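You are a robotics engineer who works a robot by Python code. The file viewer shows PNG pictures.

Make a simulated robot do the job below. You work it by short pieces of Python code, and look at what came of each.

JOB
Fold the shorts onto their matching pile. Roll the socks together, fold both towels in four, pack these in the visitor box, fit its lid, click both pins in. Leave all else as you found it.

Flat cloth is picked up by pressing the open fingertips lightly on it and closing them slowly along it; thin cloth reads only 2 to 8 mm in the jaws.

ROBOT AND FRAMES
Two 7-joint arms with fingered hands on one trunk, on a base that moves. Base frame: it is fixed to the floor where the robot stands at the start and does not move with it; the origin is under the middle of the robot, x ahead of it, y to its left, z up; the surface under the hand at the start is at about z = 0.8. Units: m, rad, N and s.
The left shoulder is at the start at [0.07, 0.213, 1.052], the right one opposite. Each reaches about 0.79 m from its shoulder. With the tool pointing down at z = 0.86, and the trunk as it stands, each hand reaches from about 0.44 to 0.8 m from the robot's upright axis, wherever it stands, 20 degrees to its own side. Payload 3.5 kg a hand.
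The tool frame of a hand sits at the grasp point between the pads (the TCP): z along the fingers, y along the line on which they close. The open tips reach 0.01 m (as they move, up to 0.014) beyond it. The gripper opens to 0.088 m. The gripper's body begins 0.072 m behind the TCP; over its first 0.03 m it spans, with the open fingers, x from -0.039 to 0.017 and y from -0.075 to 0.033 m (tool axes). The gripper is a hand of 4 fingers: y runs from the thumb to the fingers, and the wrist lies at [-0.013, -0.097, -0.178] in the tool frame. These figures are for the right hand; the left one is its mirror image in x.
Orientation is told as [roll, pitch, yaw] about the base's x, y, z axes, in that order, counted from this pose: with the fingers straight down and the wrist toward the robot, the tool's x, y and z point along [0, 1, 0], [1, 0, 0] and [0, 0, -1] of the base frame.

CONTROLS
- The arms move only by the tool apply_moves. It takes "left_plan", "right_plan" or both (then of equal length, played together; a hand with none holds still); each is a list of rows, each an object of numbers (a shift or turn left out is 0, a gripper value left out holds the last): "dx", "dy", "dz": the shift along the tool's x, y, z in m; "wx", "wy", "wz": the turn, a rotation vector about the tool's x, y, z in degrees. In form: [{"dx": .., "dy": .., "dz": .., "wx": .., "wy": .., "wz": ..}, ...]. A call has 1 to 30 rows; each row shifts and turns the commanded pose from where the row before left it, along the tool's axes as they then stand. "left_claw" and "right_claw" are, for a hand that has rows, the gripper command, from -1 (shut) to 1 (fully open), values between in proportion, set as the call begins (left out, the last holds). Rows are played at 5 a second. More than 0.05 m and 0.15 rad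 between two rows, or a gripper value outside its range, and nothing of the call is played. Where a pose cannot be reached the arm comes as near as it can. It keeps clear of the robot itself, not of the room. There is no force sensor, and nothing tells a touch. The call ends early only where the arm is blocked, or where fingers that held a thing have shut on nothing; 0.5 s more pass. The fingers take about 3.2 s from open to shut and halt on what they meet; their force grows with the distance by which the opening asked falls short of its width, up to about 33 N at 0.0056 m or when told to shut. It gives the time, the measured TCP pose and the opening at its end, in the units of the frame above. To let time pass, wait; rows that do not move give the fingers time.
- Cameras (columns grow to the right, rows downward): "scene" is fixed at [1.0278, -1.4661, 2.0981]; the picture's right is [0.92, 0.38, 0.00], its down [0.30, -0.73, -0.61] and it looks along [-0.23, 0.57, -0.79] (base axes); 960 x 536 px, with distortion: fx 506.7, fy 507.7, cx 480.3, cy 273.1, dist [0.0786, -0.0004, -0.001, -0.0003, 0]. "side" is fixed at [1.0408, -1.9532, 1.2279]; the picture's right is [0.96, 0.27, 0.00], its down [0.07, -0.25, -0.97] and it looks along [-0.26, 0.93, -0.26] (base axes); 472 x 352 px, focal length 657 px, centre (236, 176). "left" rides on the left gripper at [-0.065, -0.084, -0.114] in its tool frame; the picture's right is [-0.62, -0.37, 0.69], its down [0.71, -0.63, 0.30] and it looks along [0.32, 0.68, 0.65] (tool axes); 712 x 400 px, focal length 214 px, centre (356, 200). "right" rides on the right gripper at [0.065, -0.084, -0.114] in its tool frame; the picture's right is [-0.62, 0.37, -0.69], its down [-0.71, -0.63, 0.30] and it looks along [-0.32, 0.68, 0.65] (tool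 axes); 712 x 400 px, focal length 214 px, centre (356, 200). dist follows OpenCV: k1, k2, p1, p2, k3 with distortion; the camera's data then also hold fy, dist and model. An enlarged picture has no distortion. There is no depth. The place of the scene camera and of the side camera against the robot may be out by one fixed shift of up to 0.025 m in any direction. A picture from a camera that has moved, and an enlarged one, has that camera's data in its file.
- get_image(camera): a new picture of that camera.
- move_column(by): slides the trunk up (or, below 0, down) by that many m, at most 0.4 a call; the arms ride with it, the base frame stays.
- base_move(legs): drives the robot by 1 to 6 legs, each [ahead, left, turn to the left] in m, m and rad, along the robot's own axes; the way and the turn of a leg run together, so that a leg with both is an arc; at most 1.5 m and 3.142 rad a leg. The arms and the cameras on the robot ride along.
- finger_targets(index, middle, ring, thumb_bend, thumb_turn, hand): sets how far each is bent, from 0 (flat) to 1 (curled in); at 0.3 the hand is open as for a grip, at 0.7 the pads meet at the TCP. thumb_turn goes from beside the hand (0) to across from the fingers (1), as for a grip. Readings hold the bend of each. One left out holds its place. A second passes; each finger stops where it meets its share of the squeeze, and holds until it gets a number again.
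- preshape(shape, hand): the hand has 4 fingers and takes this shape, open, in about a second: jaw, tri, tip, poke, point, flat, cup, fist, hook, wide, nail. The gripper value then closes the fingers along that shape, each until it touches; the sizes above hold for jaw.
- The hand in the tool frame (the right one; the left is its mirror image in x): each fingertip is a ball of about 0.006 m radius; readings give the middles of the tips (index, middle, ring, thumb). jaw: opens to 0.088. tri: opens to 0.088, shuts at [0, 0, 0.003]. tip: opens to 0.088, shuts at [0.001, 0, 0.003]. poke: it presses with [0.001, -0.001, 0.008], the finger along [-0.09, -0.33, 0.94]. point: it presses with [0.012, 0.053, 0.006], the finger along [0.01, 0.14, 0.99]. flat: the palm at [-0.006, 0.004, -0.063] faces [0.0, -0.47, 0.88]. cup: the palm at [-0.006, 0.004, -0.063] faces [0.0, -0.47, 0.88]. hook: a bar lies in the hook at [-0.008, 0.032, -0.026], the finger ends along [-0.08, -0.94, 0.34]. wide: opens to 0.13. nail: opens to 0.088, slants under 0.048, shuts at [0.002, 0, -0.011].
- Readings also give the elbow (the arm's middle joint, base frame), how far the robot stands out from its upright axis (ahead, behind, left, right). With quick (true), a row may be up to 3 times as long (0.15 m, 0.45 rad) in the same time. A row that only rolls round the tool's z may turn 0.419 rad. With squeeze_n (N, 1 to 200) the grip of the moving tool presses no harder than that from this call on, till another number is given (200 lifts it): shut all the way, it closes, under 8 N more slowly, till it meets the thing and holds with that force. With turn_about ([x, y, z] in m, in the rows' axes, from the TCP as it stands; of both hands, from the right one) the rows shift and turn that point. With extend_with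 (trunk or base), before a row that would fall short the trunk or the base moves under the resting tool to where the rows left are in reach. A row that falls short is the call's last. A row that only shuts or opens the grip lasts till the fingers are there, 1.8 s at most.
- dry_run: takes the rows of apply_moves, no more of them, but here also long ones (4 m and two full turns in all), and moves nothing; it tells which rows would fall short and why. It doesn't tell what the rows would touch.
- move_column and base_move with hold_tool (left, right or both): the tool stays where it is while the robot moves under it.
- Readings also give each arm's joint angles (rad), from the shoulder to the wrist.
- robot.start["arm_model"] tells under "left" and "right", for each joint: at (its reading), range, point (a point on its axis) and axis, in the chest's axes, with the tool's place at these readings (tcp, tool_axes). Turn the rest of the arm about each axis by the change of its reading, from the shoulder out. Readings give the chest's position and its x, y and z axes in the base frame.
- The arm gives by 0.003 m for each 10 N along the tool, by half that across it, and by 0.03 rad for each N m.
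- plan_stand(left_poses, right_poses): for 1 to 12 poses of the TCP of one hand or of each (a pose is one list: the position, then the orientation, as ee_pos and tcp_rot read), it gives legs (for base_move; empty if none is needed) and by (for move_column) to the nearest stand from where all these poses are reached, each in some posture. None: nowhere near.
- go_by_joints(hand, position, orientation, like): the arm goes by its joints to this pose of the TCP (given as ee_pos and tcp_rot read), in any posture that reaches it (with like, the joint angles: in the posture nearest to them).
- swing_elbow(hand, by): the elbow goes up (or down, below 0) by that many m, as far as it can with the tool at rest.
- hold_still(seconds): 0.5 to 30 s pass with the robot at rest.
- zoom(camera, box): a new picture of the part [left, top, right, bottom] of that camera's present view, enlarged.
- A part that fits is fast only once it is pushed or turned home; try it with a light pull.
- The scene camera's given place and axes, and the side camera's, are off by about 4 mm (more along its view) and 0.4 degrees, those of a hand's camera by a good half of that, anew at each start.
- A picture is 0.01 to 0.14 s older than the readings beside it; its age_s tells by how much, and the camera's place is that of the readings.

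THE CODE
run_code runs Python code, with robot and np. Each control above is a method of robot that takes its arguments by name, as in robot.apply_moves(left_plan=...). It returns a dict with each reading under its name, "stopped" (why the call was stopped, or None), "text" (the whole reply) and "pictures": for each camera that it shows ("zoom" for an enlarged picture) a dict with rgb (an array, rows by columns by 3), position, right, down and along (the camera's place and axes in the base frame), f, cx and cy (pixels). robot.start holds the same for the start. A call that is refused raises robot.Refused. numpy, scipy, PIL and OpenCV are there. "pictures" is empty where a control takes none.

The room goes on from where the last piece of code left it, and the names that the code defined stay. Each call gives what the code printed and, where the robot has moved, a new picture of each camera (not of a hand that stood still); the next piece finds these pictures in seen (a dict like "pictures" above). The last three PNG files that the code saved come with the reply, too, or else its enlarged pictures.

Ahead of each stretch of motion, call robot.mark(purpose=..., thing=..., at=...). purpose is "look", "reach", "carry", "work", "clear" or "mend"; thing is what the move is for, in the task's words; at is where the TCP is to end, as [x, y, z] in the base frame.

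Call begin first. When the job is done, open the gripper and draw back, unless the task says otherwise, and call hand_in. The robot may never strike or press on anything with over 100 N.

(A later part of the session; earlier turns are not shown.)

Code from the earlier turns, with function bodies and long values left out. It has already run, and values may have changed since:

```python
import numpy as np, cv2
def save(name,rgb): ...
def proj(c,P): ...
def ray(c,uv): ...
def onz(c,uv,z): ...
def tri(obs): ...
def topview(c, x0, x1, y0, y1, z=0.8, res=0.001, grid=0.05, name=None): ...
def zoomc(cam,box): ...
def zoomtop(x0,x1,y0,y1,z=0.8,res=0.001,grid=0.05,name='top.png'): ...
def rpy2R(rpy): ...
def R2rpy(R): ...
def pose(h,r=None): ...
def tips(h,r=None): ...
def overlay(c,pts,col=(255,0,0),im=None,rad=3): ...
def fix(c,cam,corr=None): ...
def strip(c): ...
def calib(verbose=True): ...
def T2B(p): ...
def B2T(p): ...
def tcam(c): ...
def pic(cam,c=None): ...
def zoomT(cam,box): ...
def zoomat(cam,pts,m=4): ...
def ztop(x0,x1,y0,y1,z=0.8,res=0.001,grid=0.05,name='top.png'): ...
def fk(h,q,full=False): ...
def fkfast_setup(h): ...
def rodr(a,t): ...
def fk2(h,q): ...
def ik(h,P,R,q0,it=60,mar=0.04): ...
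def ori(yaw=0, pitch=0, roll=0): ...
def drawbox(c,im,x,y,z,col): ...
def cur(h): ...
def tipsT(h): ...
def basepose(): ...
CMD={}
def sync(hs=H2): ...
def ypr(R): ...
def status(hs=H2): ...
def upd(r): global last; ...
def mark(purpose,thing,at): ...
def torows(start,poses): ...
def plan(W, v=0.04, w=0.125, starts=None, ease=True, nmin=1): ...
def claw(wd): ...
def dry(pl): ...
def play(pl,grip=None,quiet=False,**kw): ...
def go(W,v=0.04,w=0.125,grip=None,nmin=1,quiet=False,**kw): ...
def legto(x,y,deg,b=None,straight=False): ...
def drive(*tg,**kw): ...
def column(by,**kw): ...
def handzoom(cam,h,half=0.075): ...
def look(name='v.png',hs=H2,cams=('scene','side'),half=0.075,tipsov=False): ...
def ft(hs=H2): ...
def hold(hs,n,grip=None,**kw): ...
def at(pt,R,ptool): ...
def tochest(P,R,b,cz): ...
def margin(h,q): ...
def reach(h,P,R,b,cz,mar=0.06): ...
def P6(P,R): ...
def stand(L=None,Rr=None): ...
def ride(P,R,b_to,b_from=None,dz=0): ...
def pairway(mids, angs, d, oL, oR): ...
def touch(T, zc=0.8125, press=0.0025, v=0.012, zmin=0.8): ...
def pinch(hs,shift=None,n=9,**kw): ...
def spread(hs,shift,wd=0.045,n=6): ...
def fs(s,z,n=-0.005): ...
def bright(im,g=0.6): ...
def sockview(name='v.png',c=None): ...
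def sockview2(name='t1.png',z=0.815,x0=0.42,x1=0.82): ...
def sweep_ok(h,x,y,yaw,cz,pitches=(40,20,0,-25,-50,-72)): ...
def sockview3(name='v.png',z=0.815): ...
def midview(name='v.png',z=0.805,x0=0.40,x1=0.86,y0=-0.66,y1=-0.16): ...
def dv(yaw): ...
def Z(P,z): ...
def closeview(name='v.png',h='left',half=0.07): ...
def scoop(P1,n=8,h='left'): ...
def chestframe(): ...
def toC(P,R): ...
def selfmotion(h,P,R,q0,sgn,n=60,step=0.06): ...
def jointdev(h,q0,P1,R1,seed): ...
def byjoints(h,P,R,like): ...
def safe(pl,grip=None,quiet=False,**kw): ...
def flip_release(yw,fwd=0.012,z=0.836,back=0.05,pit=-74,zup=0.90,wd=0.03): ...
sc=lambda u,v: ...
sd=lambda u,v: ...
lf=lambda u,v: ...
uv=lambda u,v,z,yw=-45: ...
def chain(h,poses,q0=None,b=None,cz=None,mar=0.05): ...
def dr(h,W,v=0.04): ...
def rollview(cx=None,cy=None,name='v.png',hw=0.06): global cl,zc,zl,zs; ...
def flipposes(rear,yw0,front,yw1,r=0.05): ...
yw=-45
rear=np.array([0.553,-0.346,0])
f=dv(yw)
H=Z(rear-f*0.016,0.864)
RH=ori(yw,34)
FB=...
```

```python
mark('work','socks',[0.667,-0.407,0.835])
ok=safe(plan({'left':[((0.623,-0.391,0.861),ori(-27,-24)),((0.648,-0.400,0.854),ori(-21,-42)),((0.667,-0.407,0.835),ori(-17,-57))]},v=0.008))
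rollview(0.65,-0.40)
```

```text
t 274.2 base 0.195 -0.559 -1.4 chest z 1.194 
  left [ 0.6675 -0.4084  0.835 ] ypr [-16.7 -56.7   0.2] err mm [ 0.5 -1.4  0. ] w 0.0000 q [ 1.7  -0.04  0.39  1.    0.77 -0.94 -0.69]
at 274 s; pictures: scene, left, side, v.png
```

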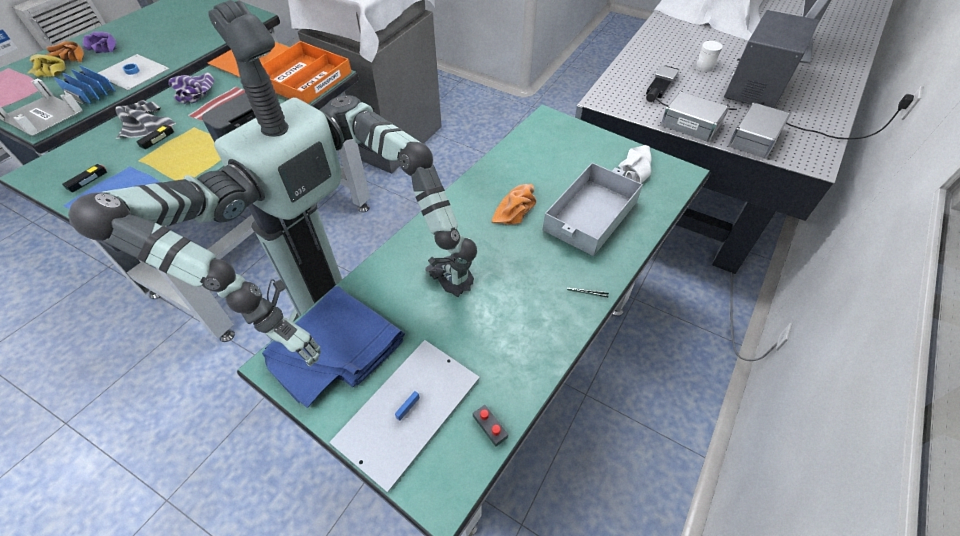

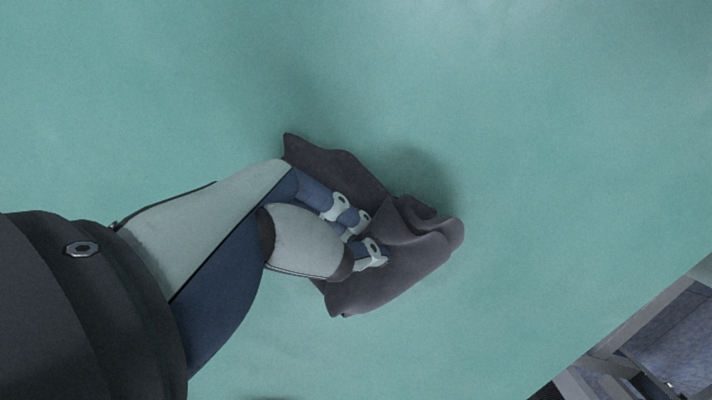

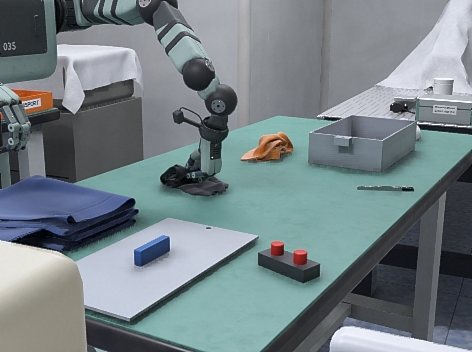

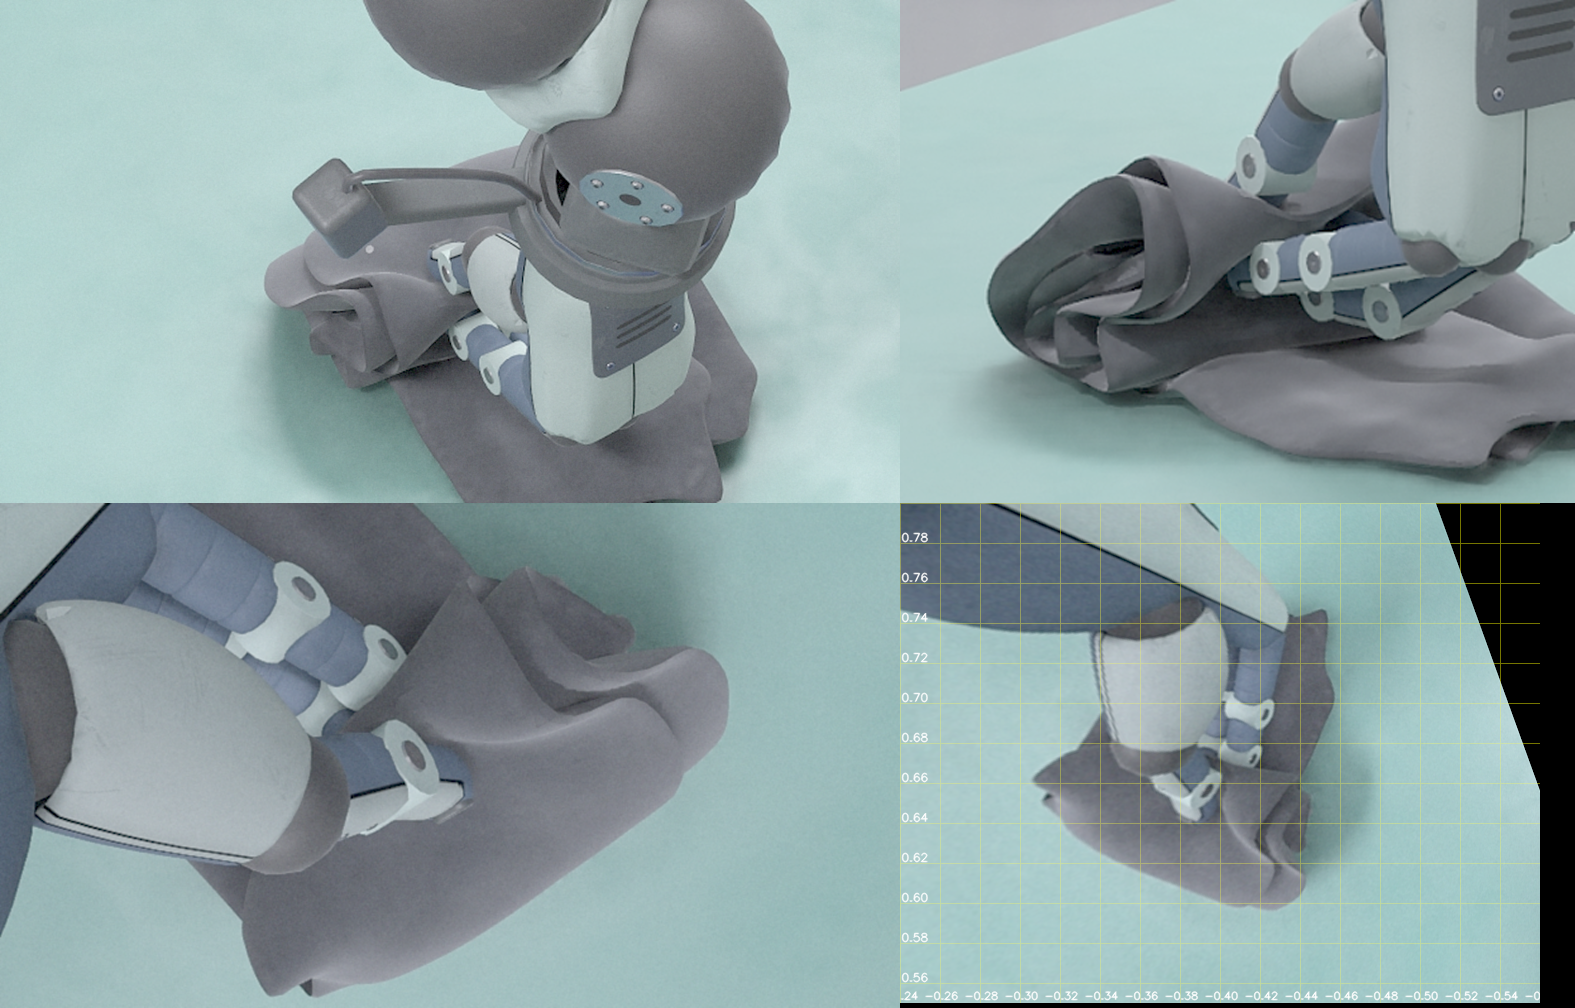

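```python
P=CMD['left'][0].copy(); yw=-17; f=dv(yw)
safe(plan({'left':[(Z(P+f*0.008,0.833),ori(yw,-56))]},v=0.005),quiet=True); P=CMD['left'][0].copy()
W={'left':[(Z(P+f*0.001,0.839),ori(yw,-55)),(Z(P+f*0.02,0.842),ori(yw,-51)),(Z(P+f*0.045,0.847),ori(yw,-45)),(Z(P+f*0.05,0.888),ori(yw-2,-30)),(Z(P-f*0.055,0.905),ori(-22,14))]}
pl=plan(W,v=[0.0018,0.007,0.011,0.02,0.035])
mark('clear','socks',W['left'][-1][0])
print(len(pl['left'])); safe(pl,grip={'left':0.028})
rollview(0.66,-0.40)
```

```text
18
t 279.2 base 0.195 -0.559 -1.4 chest z 1.193 
  left [ 0.6221 -0.394   0.9048] ypr [-22.  14.   0.] err mm [ 0.1 -0.8 -0.2] w 0.0294 q [ 2.    0.98  0.44  2.39 -0.09  0.81 -1.33]
at 279 s; pictures: scene, left, side, v.png
```

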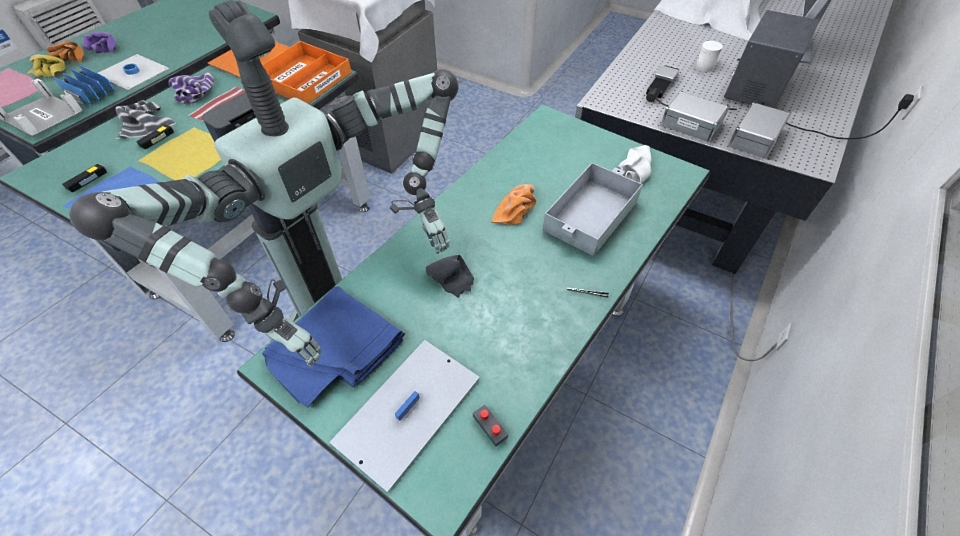

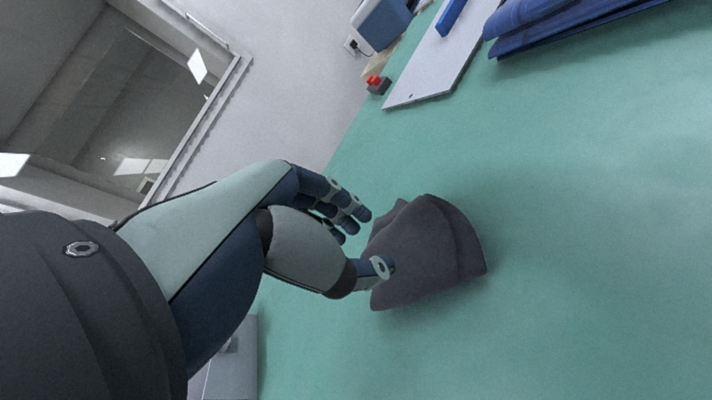

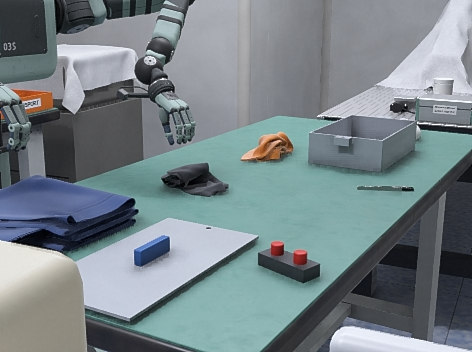

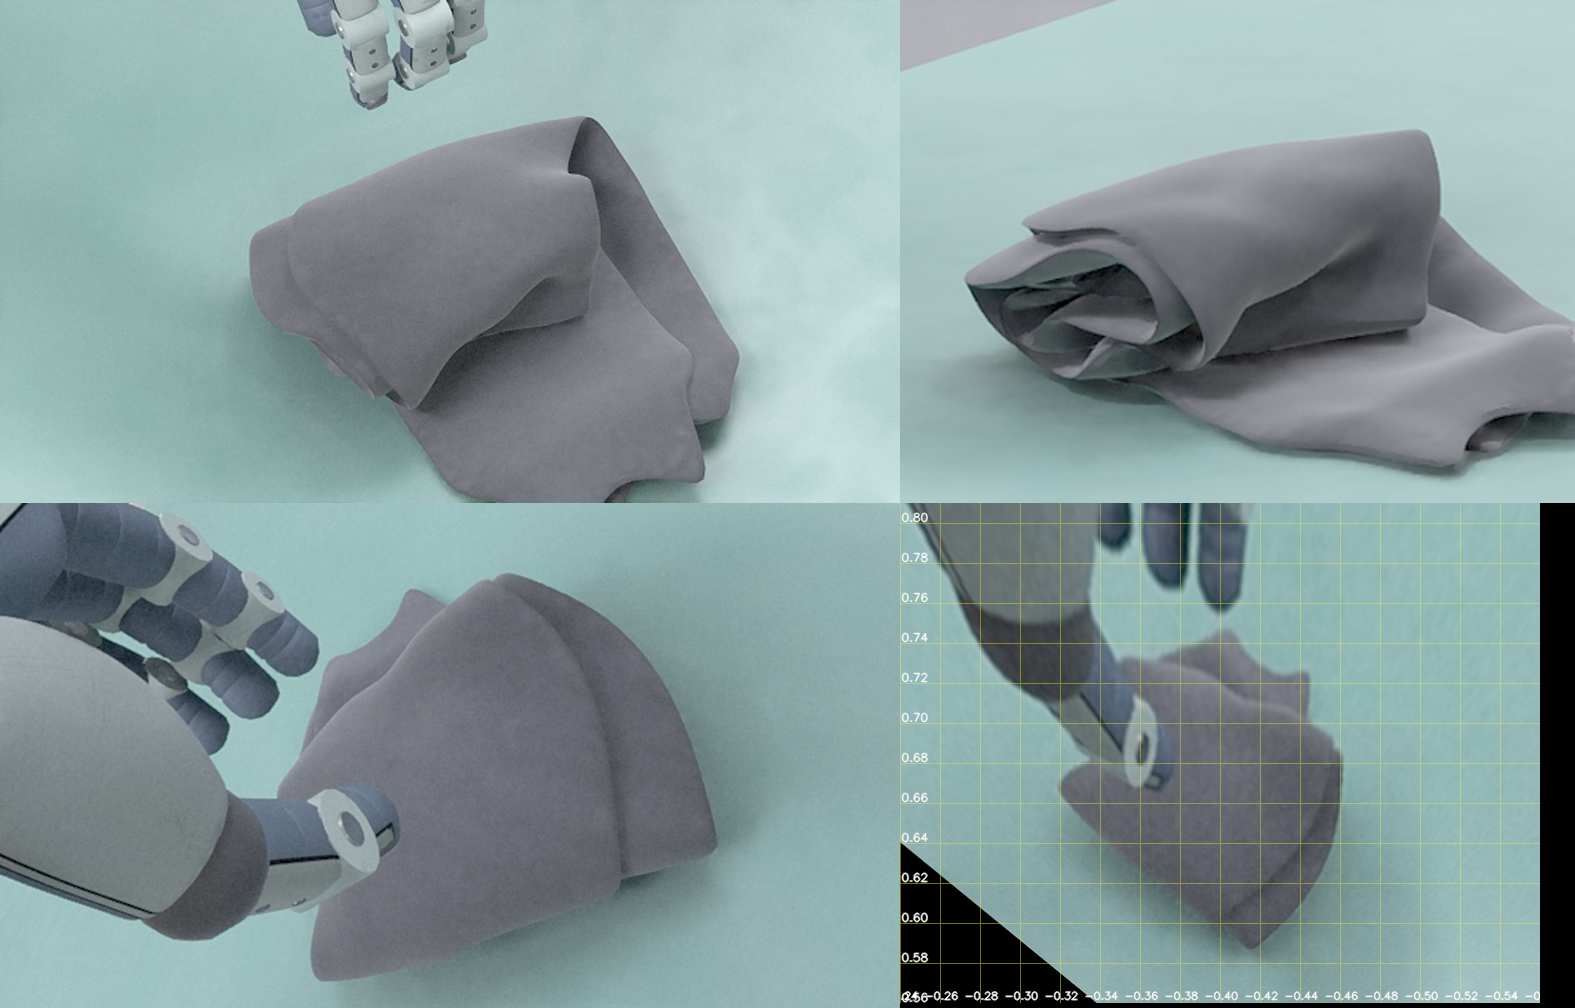

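```python
for n,L in dict(RRin=[sc(255,240),sd(967,278),lf(716,845)],RRout=[sc(297,213),sd(1025,222),lf(620,882)],FR=[sc(412,405),sd(1203,365)],LT=[sc(588,178),sd(1425,132)],FL=[sc(585,315),sd(1424,322)],RL=[sc(590,118),lf(318,975)],toe=[sc(703,478),lf(412,590)]).items():
    P,r=tri(L); print(n,P.round(4),np.round(r,4))
zc2,zs2,cl2=midview(z=0.812,x0=0.5,x1=0.86,y0=-0.6,y1=-0.2)
```

```text
RRin [ 0.5912 -0.42    0.8126] [0.0055 0.0037 0.0038]
RRout [ 0.5989 -0.4049  0.8228] [0.0092 0.0053 0.007 ]
FR [ 0.6789 -0.4491  0.8147] [0.0001 0.0001]
LT [ 0.688  -0.3677  0.8543] [0.0007 0.0007]
FL [ 0.7001 -0.3873  0.8133] [0.0004 0.0004]
RL [ 0.6575 -0.3276  0.8279] [0.0027 0.0027]
toe [ 0.7603 -0.4317  0.8037] [0.0194 0.0194]
at 279 s; pictures: v.png
```

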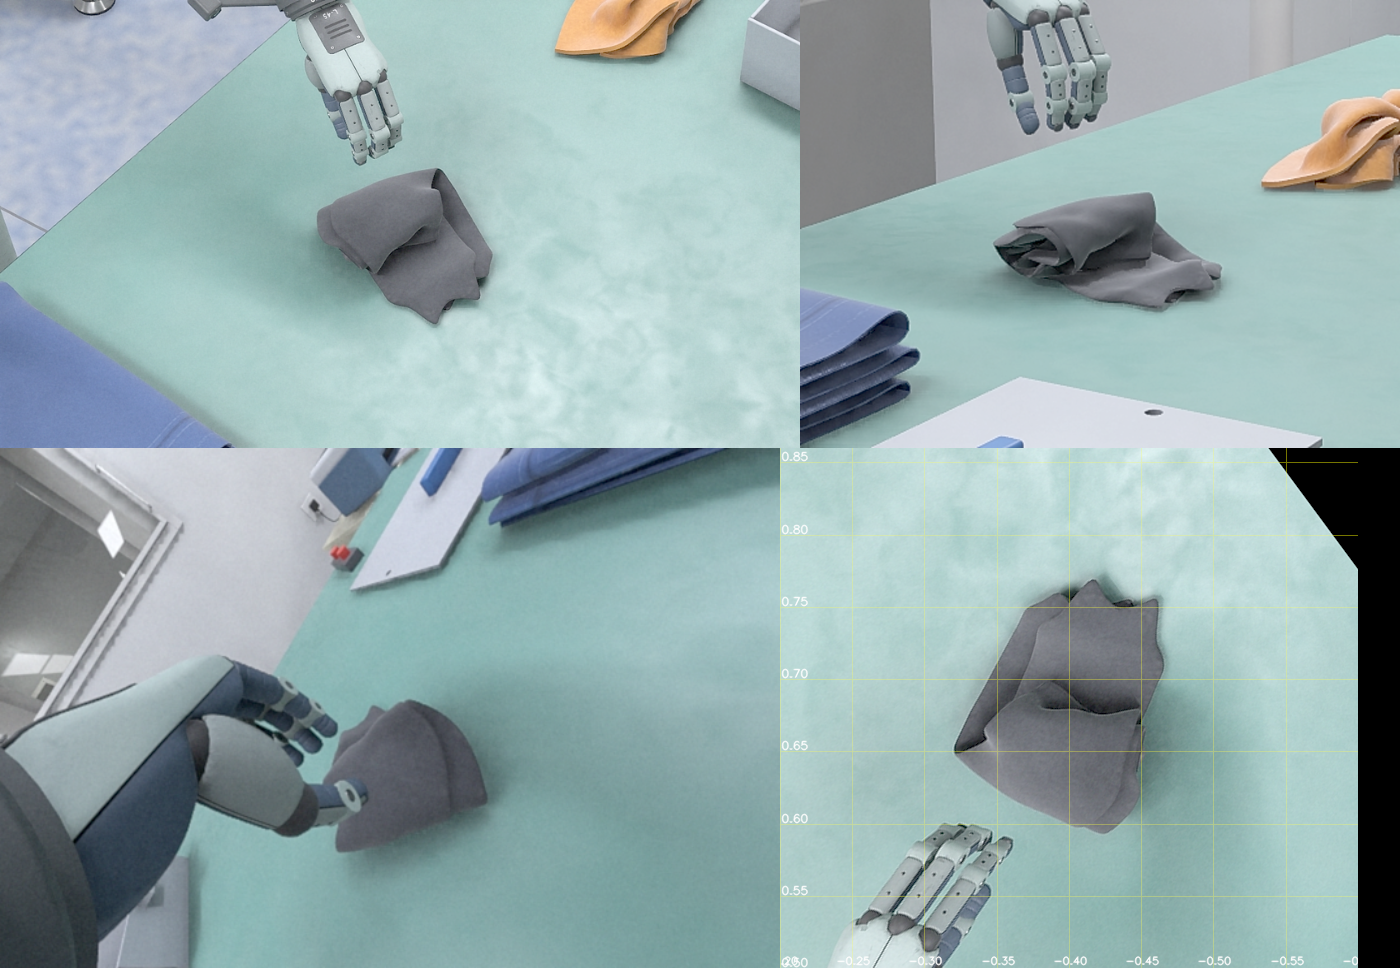

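```python
yw=-29; rear=np.array([0.619,-0.379,0]); f=dv(yw)
PRE=[(Z(rear-f*0.016,0.868),ori(yw,32)),(Z(rear-f*0.002,0.8345),ori(yw,36)),(Z(rear+f*0.008,0.8305),ori(yw,36)),(Z(rear+f*0.034,0.8300),ori(yw,36))]
FC=[(Z(rear+f*0.046,0.818),ori(yw,36)),((0.667,-0.403,0.843),ori(-25,15)),((0.688,-0.411,0.858),ori(-20,-15)),((0.713,-0.417,0.852),ori(-15,-38)),((0.733,-0.422,0.835),ori(-13,-52)),((0.778,-0.432,0.848),ori(-13,-42))]
dr('left',PRE+FC)
```

```text
20 every row is in reach
left fingertips at the last pose, as now bent (base frame): [[0.655, -0.623, 0.832], [0.662, -0.61, 0.832], [0.67, -0.599, 0.834], [0.631, -0.605, 0.86]]
at 279 s; pictures: scene, side
```

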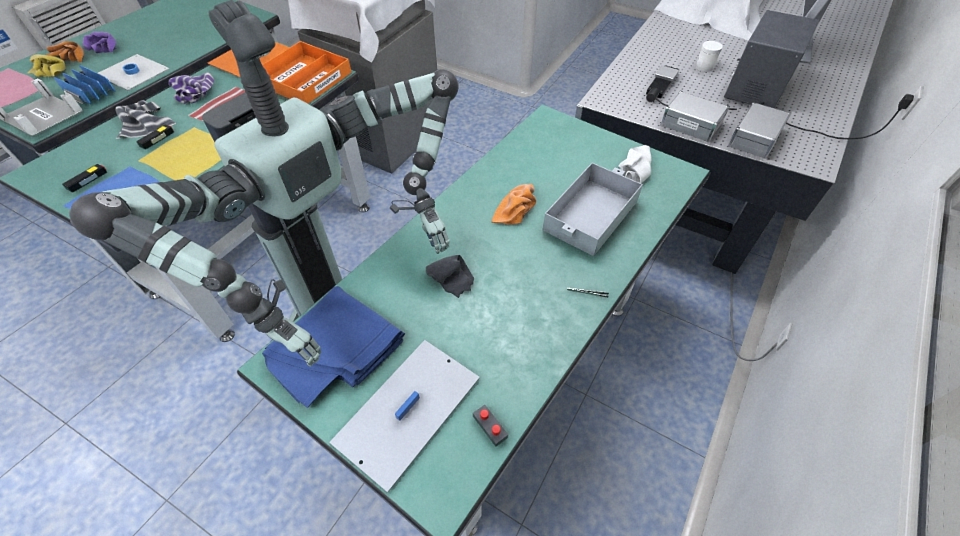

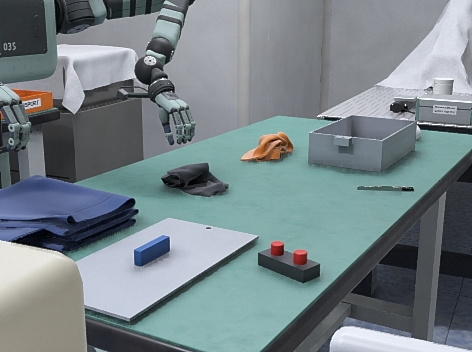

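```python
PRE=[(Z(rear-f*0.018,0.868),ori(yw,33)),(Z(rear-f*0.004,0.837),ori(yw,38)),(Z(rear+f*0.008,0.8322),ori(yw,38)),(Z(rear+f*0.034,0.8318),ori(yw,38))]
mark('reach','socks',PRE[-1][0])
safe(plan({'left':PRE},v=[0.02,0.01,0.006,0.006]),grip={'left':0.056}); ft(['left'])
dr('left',FC)
rollview(0.66,-0.40)
```

```text
t 282.5 base 0.195 -0.559 -1.4 chest z 1.193 
  left [ 0.6481 -0.3957  0.8319] ypr [-29.2  37.9   0.1] err mm [-0.7 -0.2  0.1] w 0.0539 q [ 1.25  0.92  0.57  1.96 -1.13  0.38 -2.08]
  tips left [[-4.1, 32.6, 4.2], [9.4, 33.4, 2.2], [22.8, 34.0, 0.4], [0.4, -35.4, 1.7]] z [0.8486 0.8507 0.8525 0.8088]
16 every row is in reach
left fingertips at the last pose, as now bent (base frame): [[0.663, -0.627, 0.823], [0.67, -0.615, 0.824], [0.679, -0.604, 0.826], [0.622, -0.6, 0.87]]
at 283 s; pictures: scene, left, side, v.png
```

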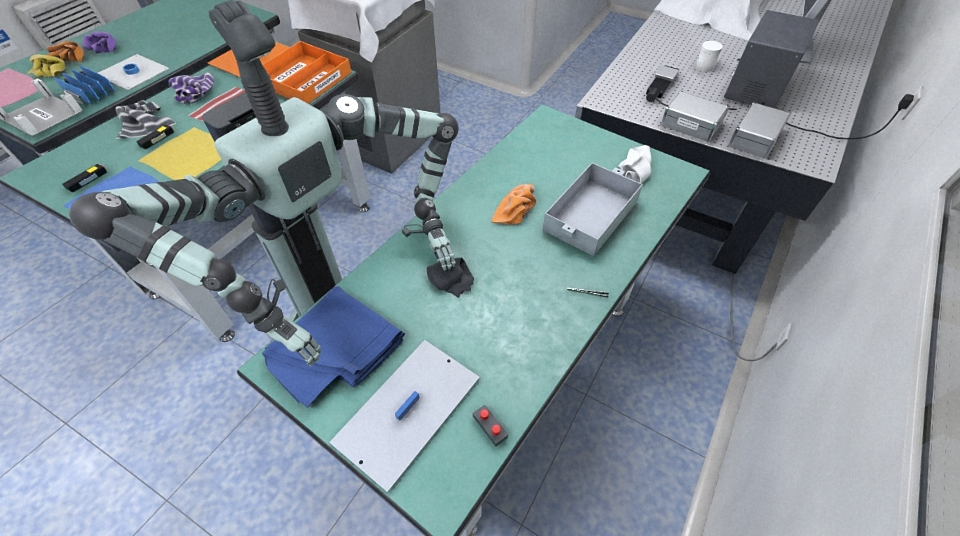

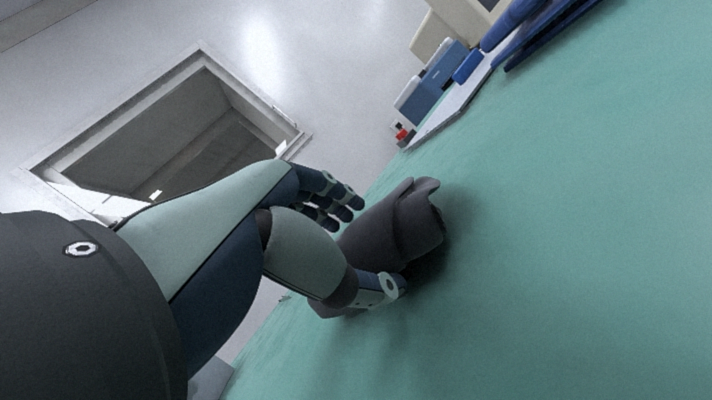

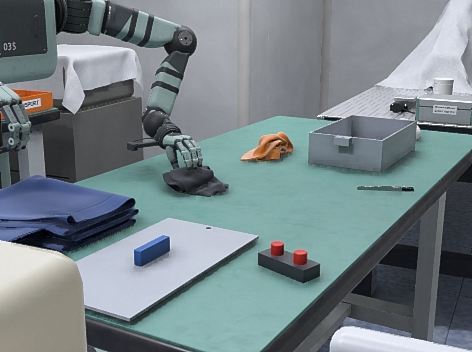

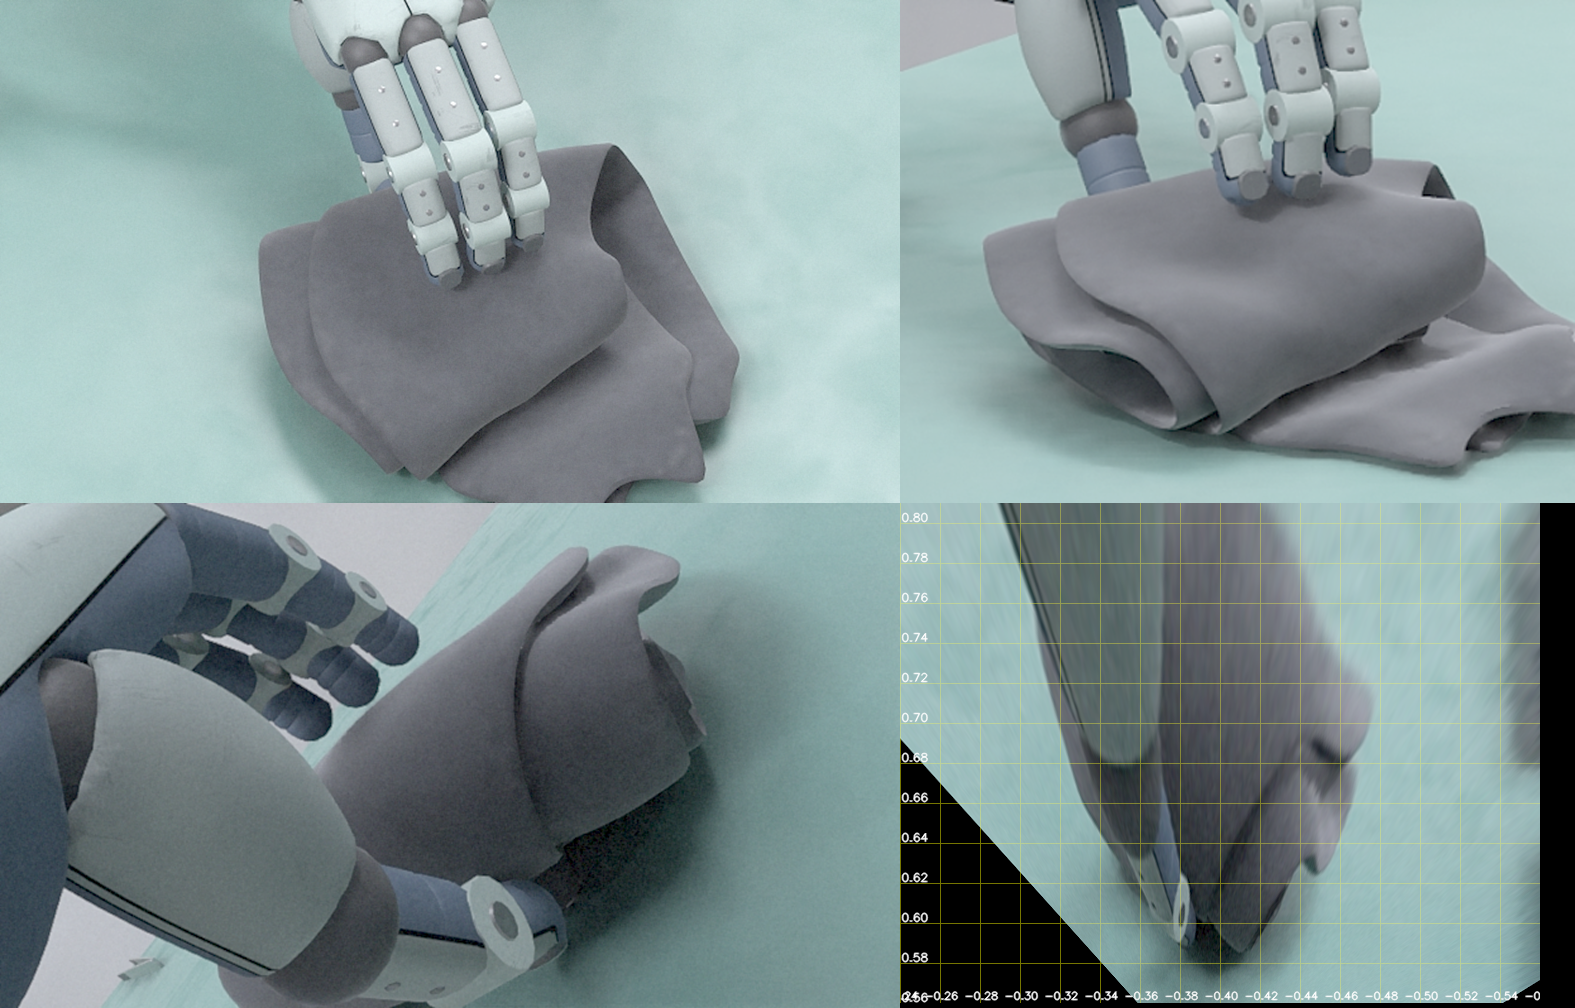

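```python
mark('work','socks',[0.74,-0.423,0.835])
scoop(Z(rear+f*0.056,0.8195),n=10)
ok=safe(plan({'left':[((0.677,-0.408,0.843),ori(-25,15)),((0.700,-0.414,0.860),ori(-20,-15))]},v=0.008))
rollview(0.70,-0.41)
```

```text
t 287.1 base 0.195 -0.559 -1.4 chest z 1.194 
  left [ 0.6677 -0.4067  0.8249] ypr [-29.1  38.6   0.1] err mm [-0.3 -0.6  5.4] w 0.0000 q [ 1.23  0.85  0.61  1.87 -1.1   0.4  -2.01]
  tips left [[-5.6, 2.7, 4.5], [8.7, 2.8, 5.4], [23.5, 0.6, 2.0], [0.5, -16.7, 3.2]] z [0.8231 0.8224 0.8237 0.812 ]
t 289.5 base 0.195 -0.559 -1.4 chest z 1.194 
  left [ 0.6998 -0.4149  0.8593] ypr [-20.  -14.9   0.2] err mm [-0.2 -0.9 -0.7] w 0.0000 q [ 1.88  0.51  0.79  1.75  0.66  0.14 -0.7 ]
at 290 s; pictures: scene, left, side, v.png
```

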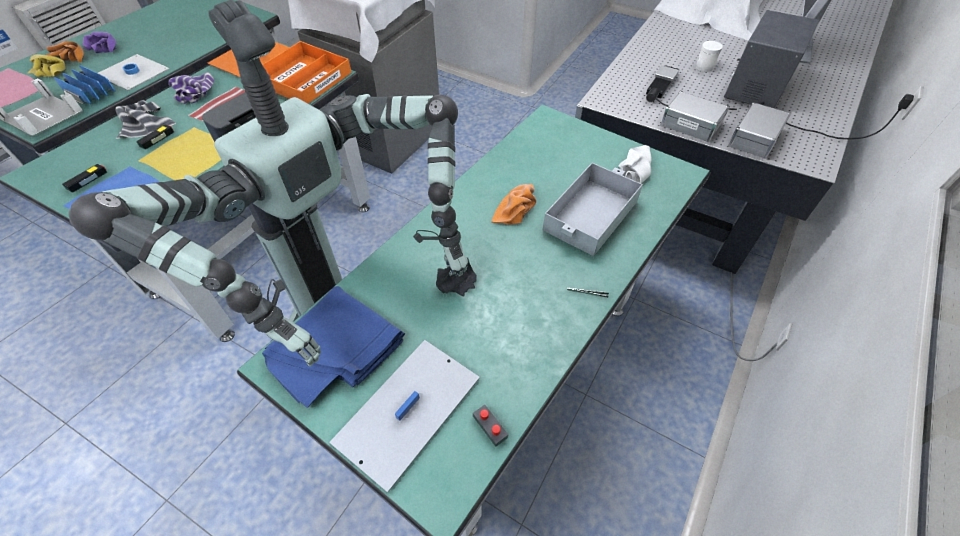

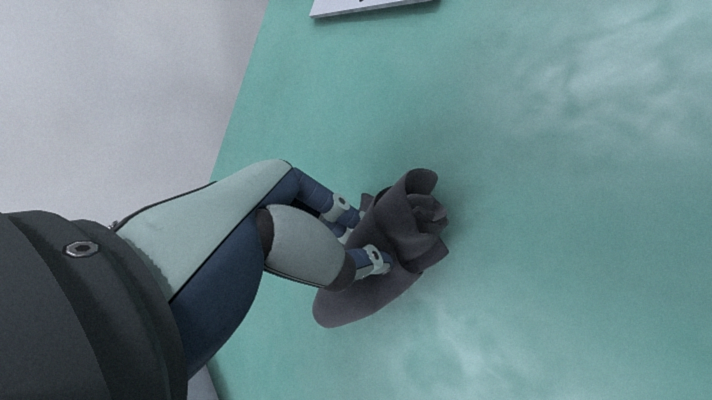

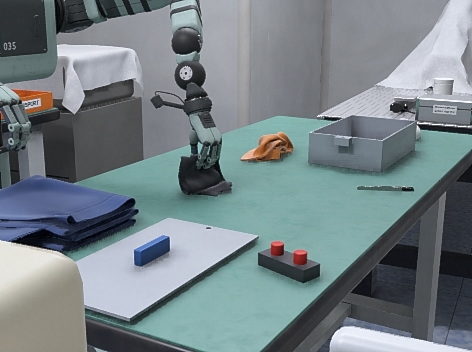

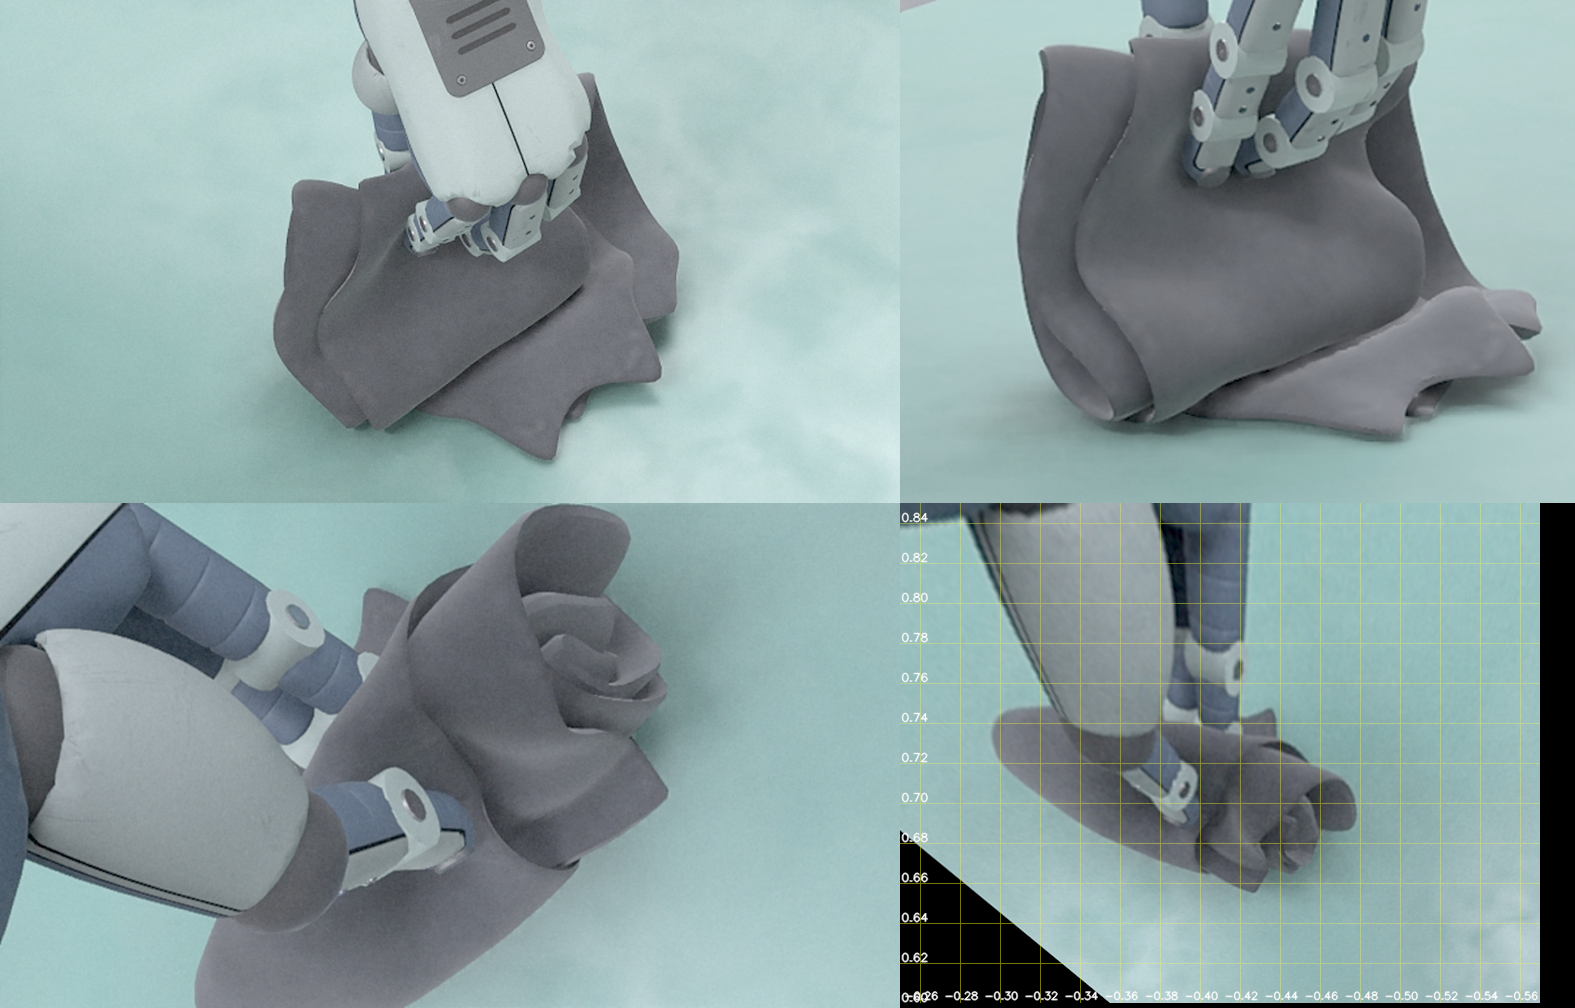

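```python
LAY=[((0.716,-0.418,0.864),ori(-16,-24)),((0.738,-0.421,0.855),ori(-12,-38)),((0.752,-0.423,0.834),ori(-10,-50))]
dr('left',LAY+[((0.80,-0.431,0.846),ori(-10,-38)),((0.80,-0.431,0.89),ori(-10,-25))])
```

```text
10 left hand would fall short: row 7 (row 7: the arm is stretched; short by 0.01 m and 0.035 rad; another posture of the arm reaches the last pose; with extend_with the robot looks for a place from which the rows are in reach)
left fingertips at the last pose, as now bent (base frame): [[0.666, -0.622, 0.887], [0.67, -0.608, 0.885], [0.677, -0.595, 0.889], [0.652, -0.609, 0.895]]
at 292 s; pictures: scene, side
```

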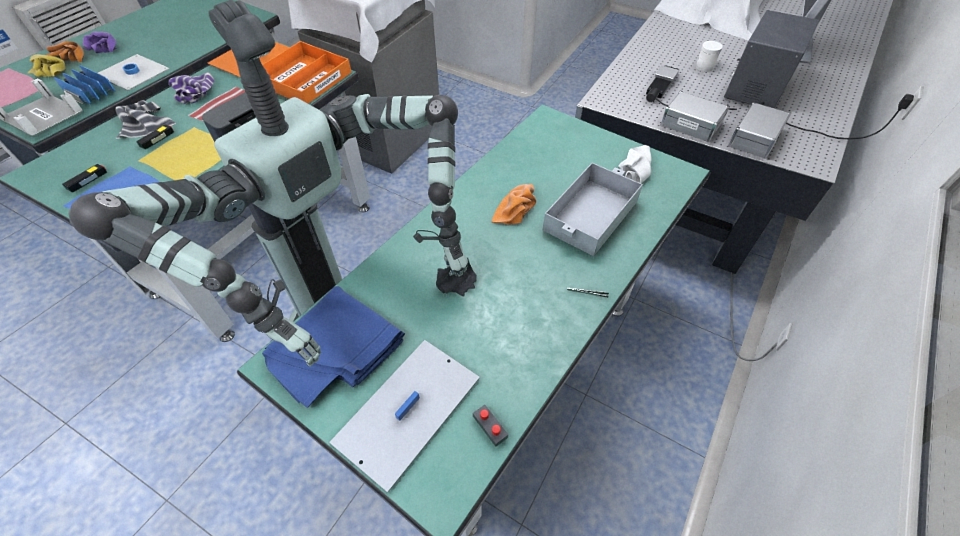

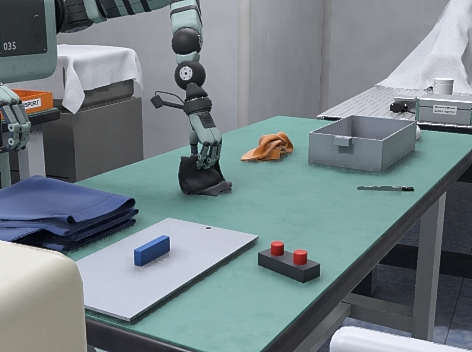

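```python
LAY=[((0.712,-0.417,0.863),ori(-17,-24)),((0.732,-0.421,0.853),ori(-14,-38)),((0.745,-0.423,0.833),ori(-13,-49))]
dr('left',LAY+[((0.746,-0.423,0.838),ori(-13,-48)),((0.765,-0.427,0.839),ori(-13,-42)),((0.79,-0.433,0.845),ori(-13,-34)),((0.795,-0.434,0.89),ori(-13,-22))])
```

```text
10 every row is in reach
left fingertips at the last pose, as now bent (base frame): [[0.66, -0.624, 0.887], [0.665, -0.61, 0.885], [0.673, -0.597, 0.889], [0.647, -0.61, 0.894]]
at 293 s; pictures: scene, side
```

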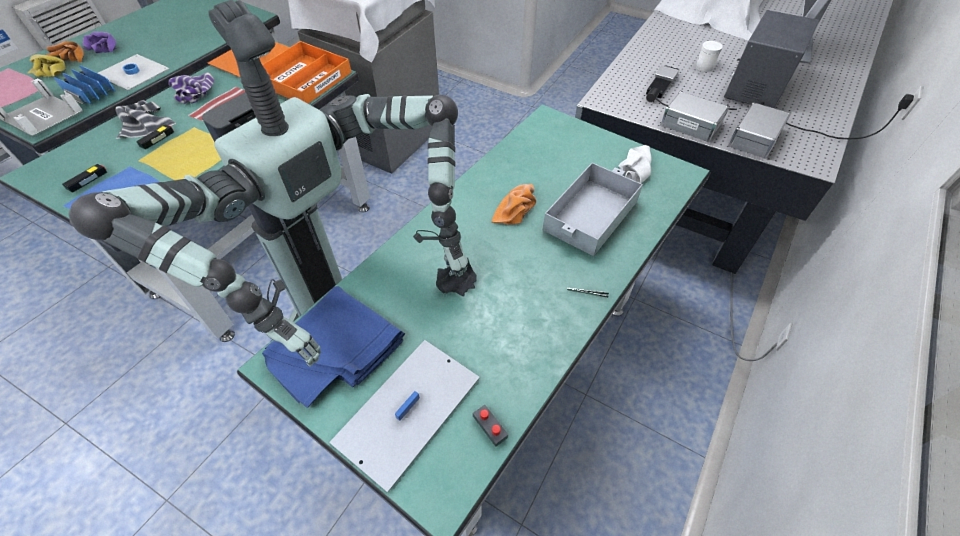

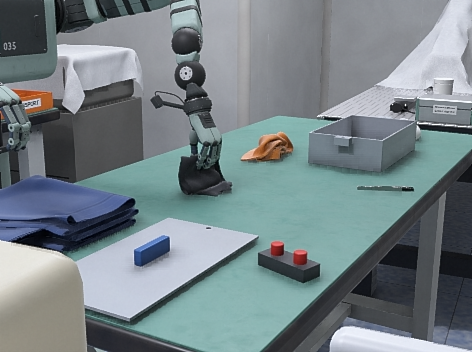

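```python
mark('work','socks',LAY[-1][0])
safe(plan({'left':LAY},v=0.008))
rollview(0.735,-0.42)
```

```text
t 296.2 base 0.195 -0.559 -1.4 chest z 1.193 
  left [ 0.745  -0.4236  0.8336] ypr [-13.3 -48.9  -0.1] err mm [ 0.  -0.6  0.6] w 0.0000 q [ 1.44 -0.17  0.16  0.32  0.66 -1.26 -0.66]
at 296 s; pictures: scene, left, side, v.png
```

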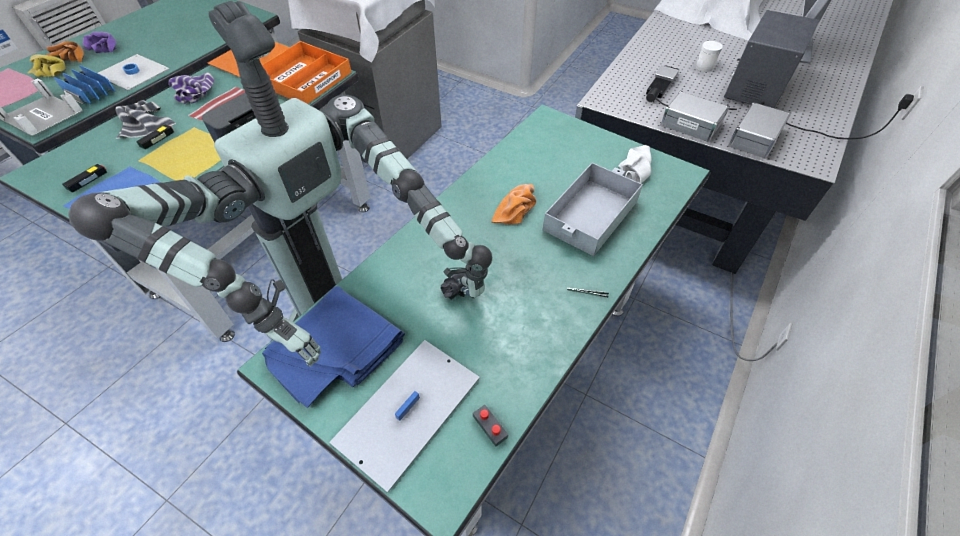

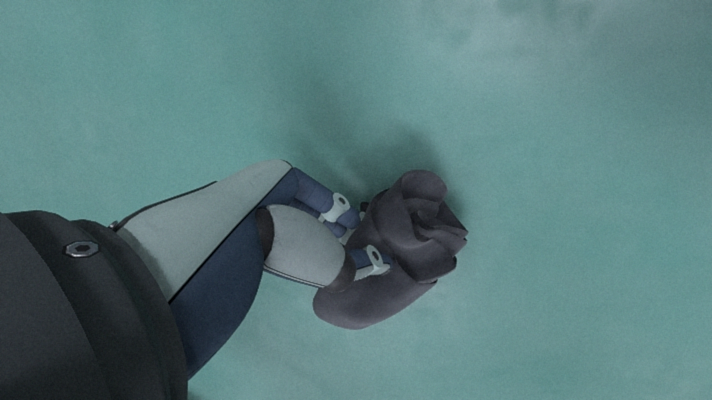

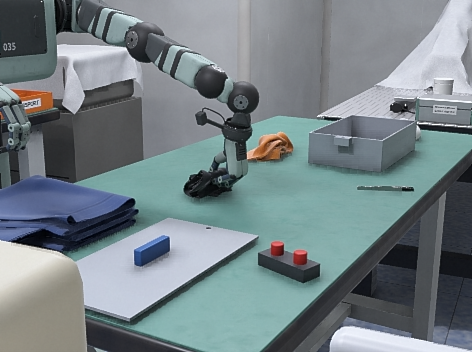

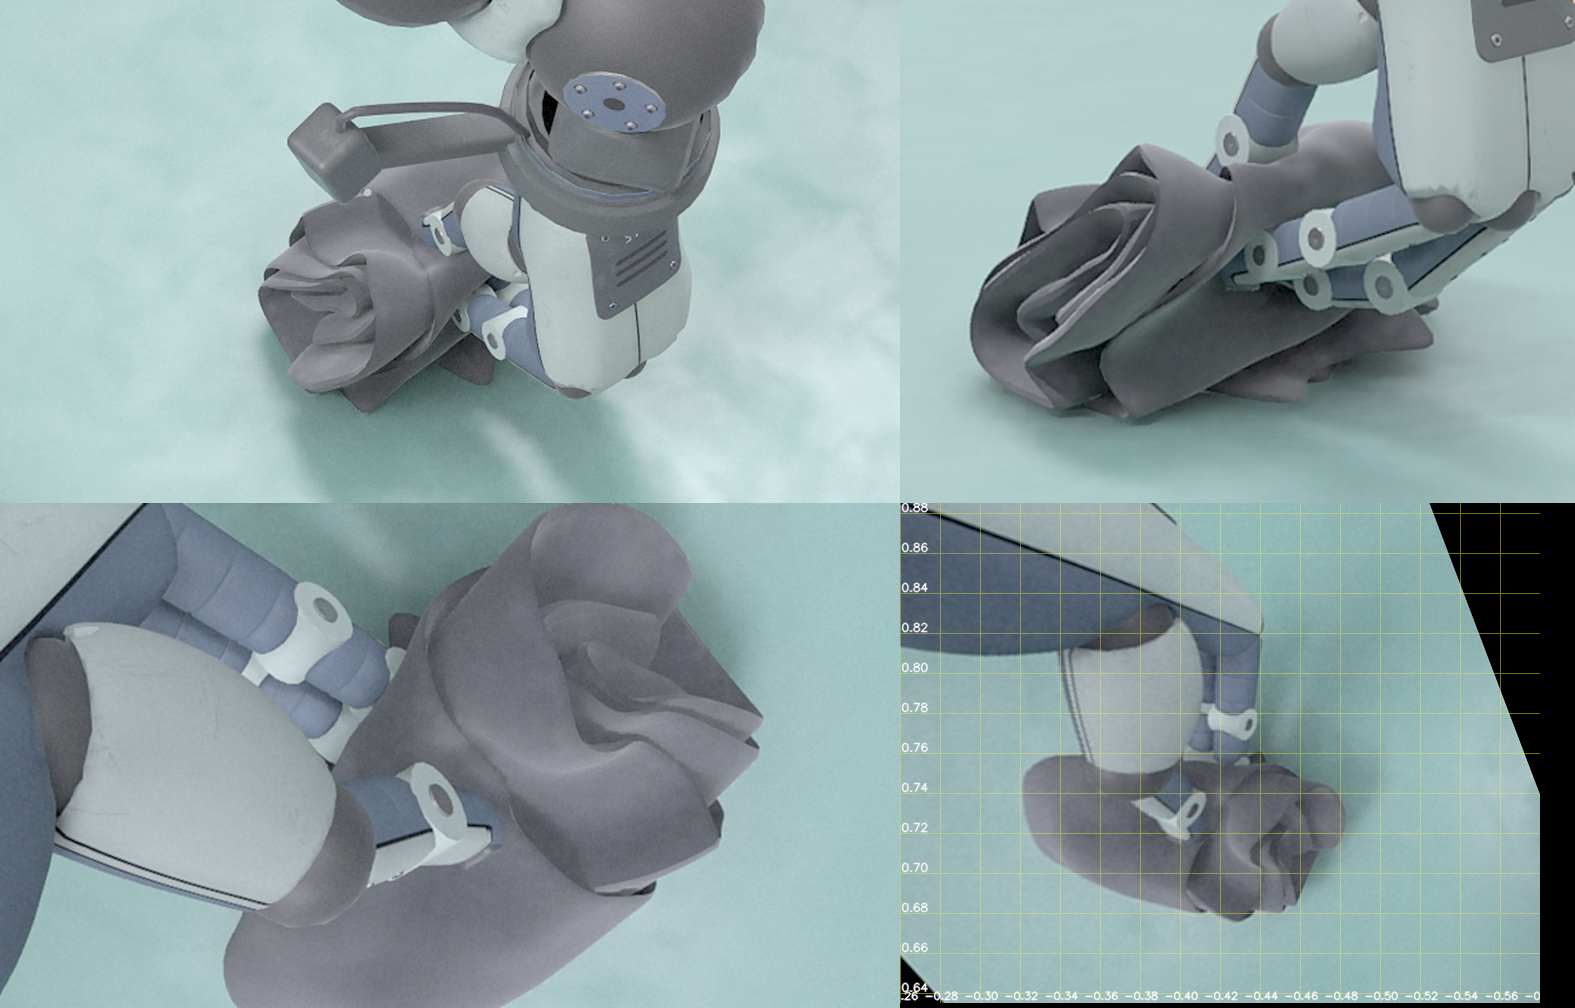

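```python
W={'left':[((0.746,-0.423,0.838),ori(-13,-48)),((0.765,-0.427,0.839),ori(-13,-42)),((0.79,-0.433,0.845),ori(-13,-34)),((0.793,-0.432,0.893),ori(-13,-22)),((0.73,-0.37,0.95),ori(-13,0))]}
pl=plan(W,v=[0.0016,0.007,0.011,0.022,0.035])
mark('clear','socks',W['left'][-1][0])
print(len(pl['left'])); safe(pl,grip={'left':0.03})
rollview(0.735,-0.42)
```

```text
15
t 300.5 base 0.195 -0.559 -1.4 chest z 1.194 
  left [ 0.7301 -0.371   0.9503] ypr [-13.    0.2  -0.1] err mm [ 0.1 -1.   0.3] w 0.0305 q [ 1.87  0.87  1.15  1.93  0.87  0.36 -0.8 ]
at 300 s; pictures: scene, left, side, v.png
```

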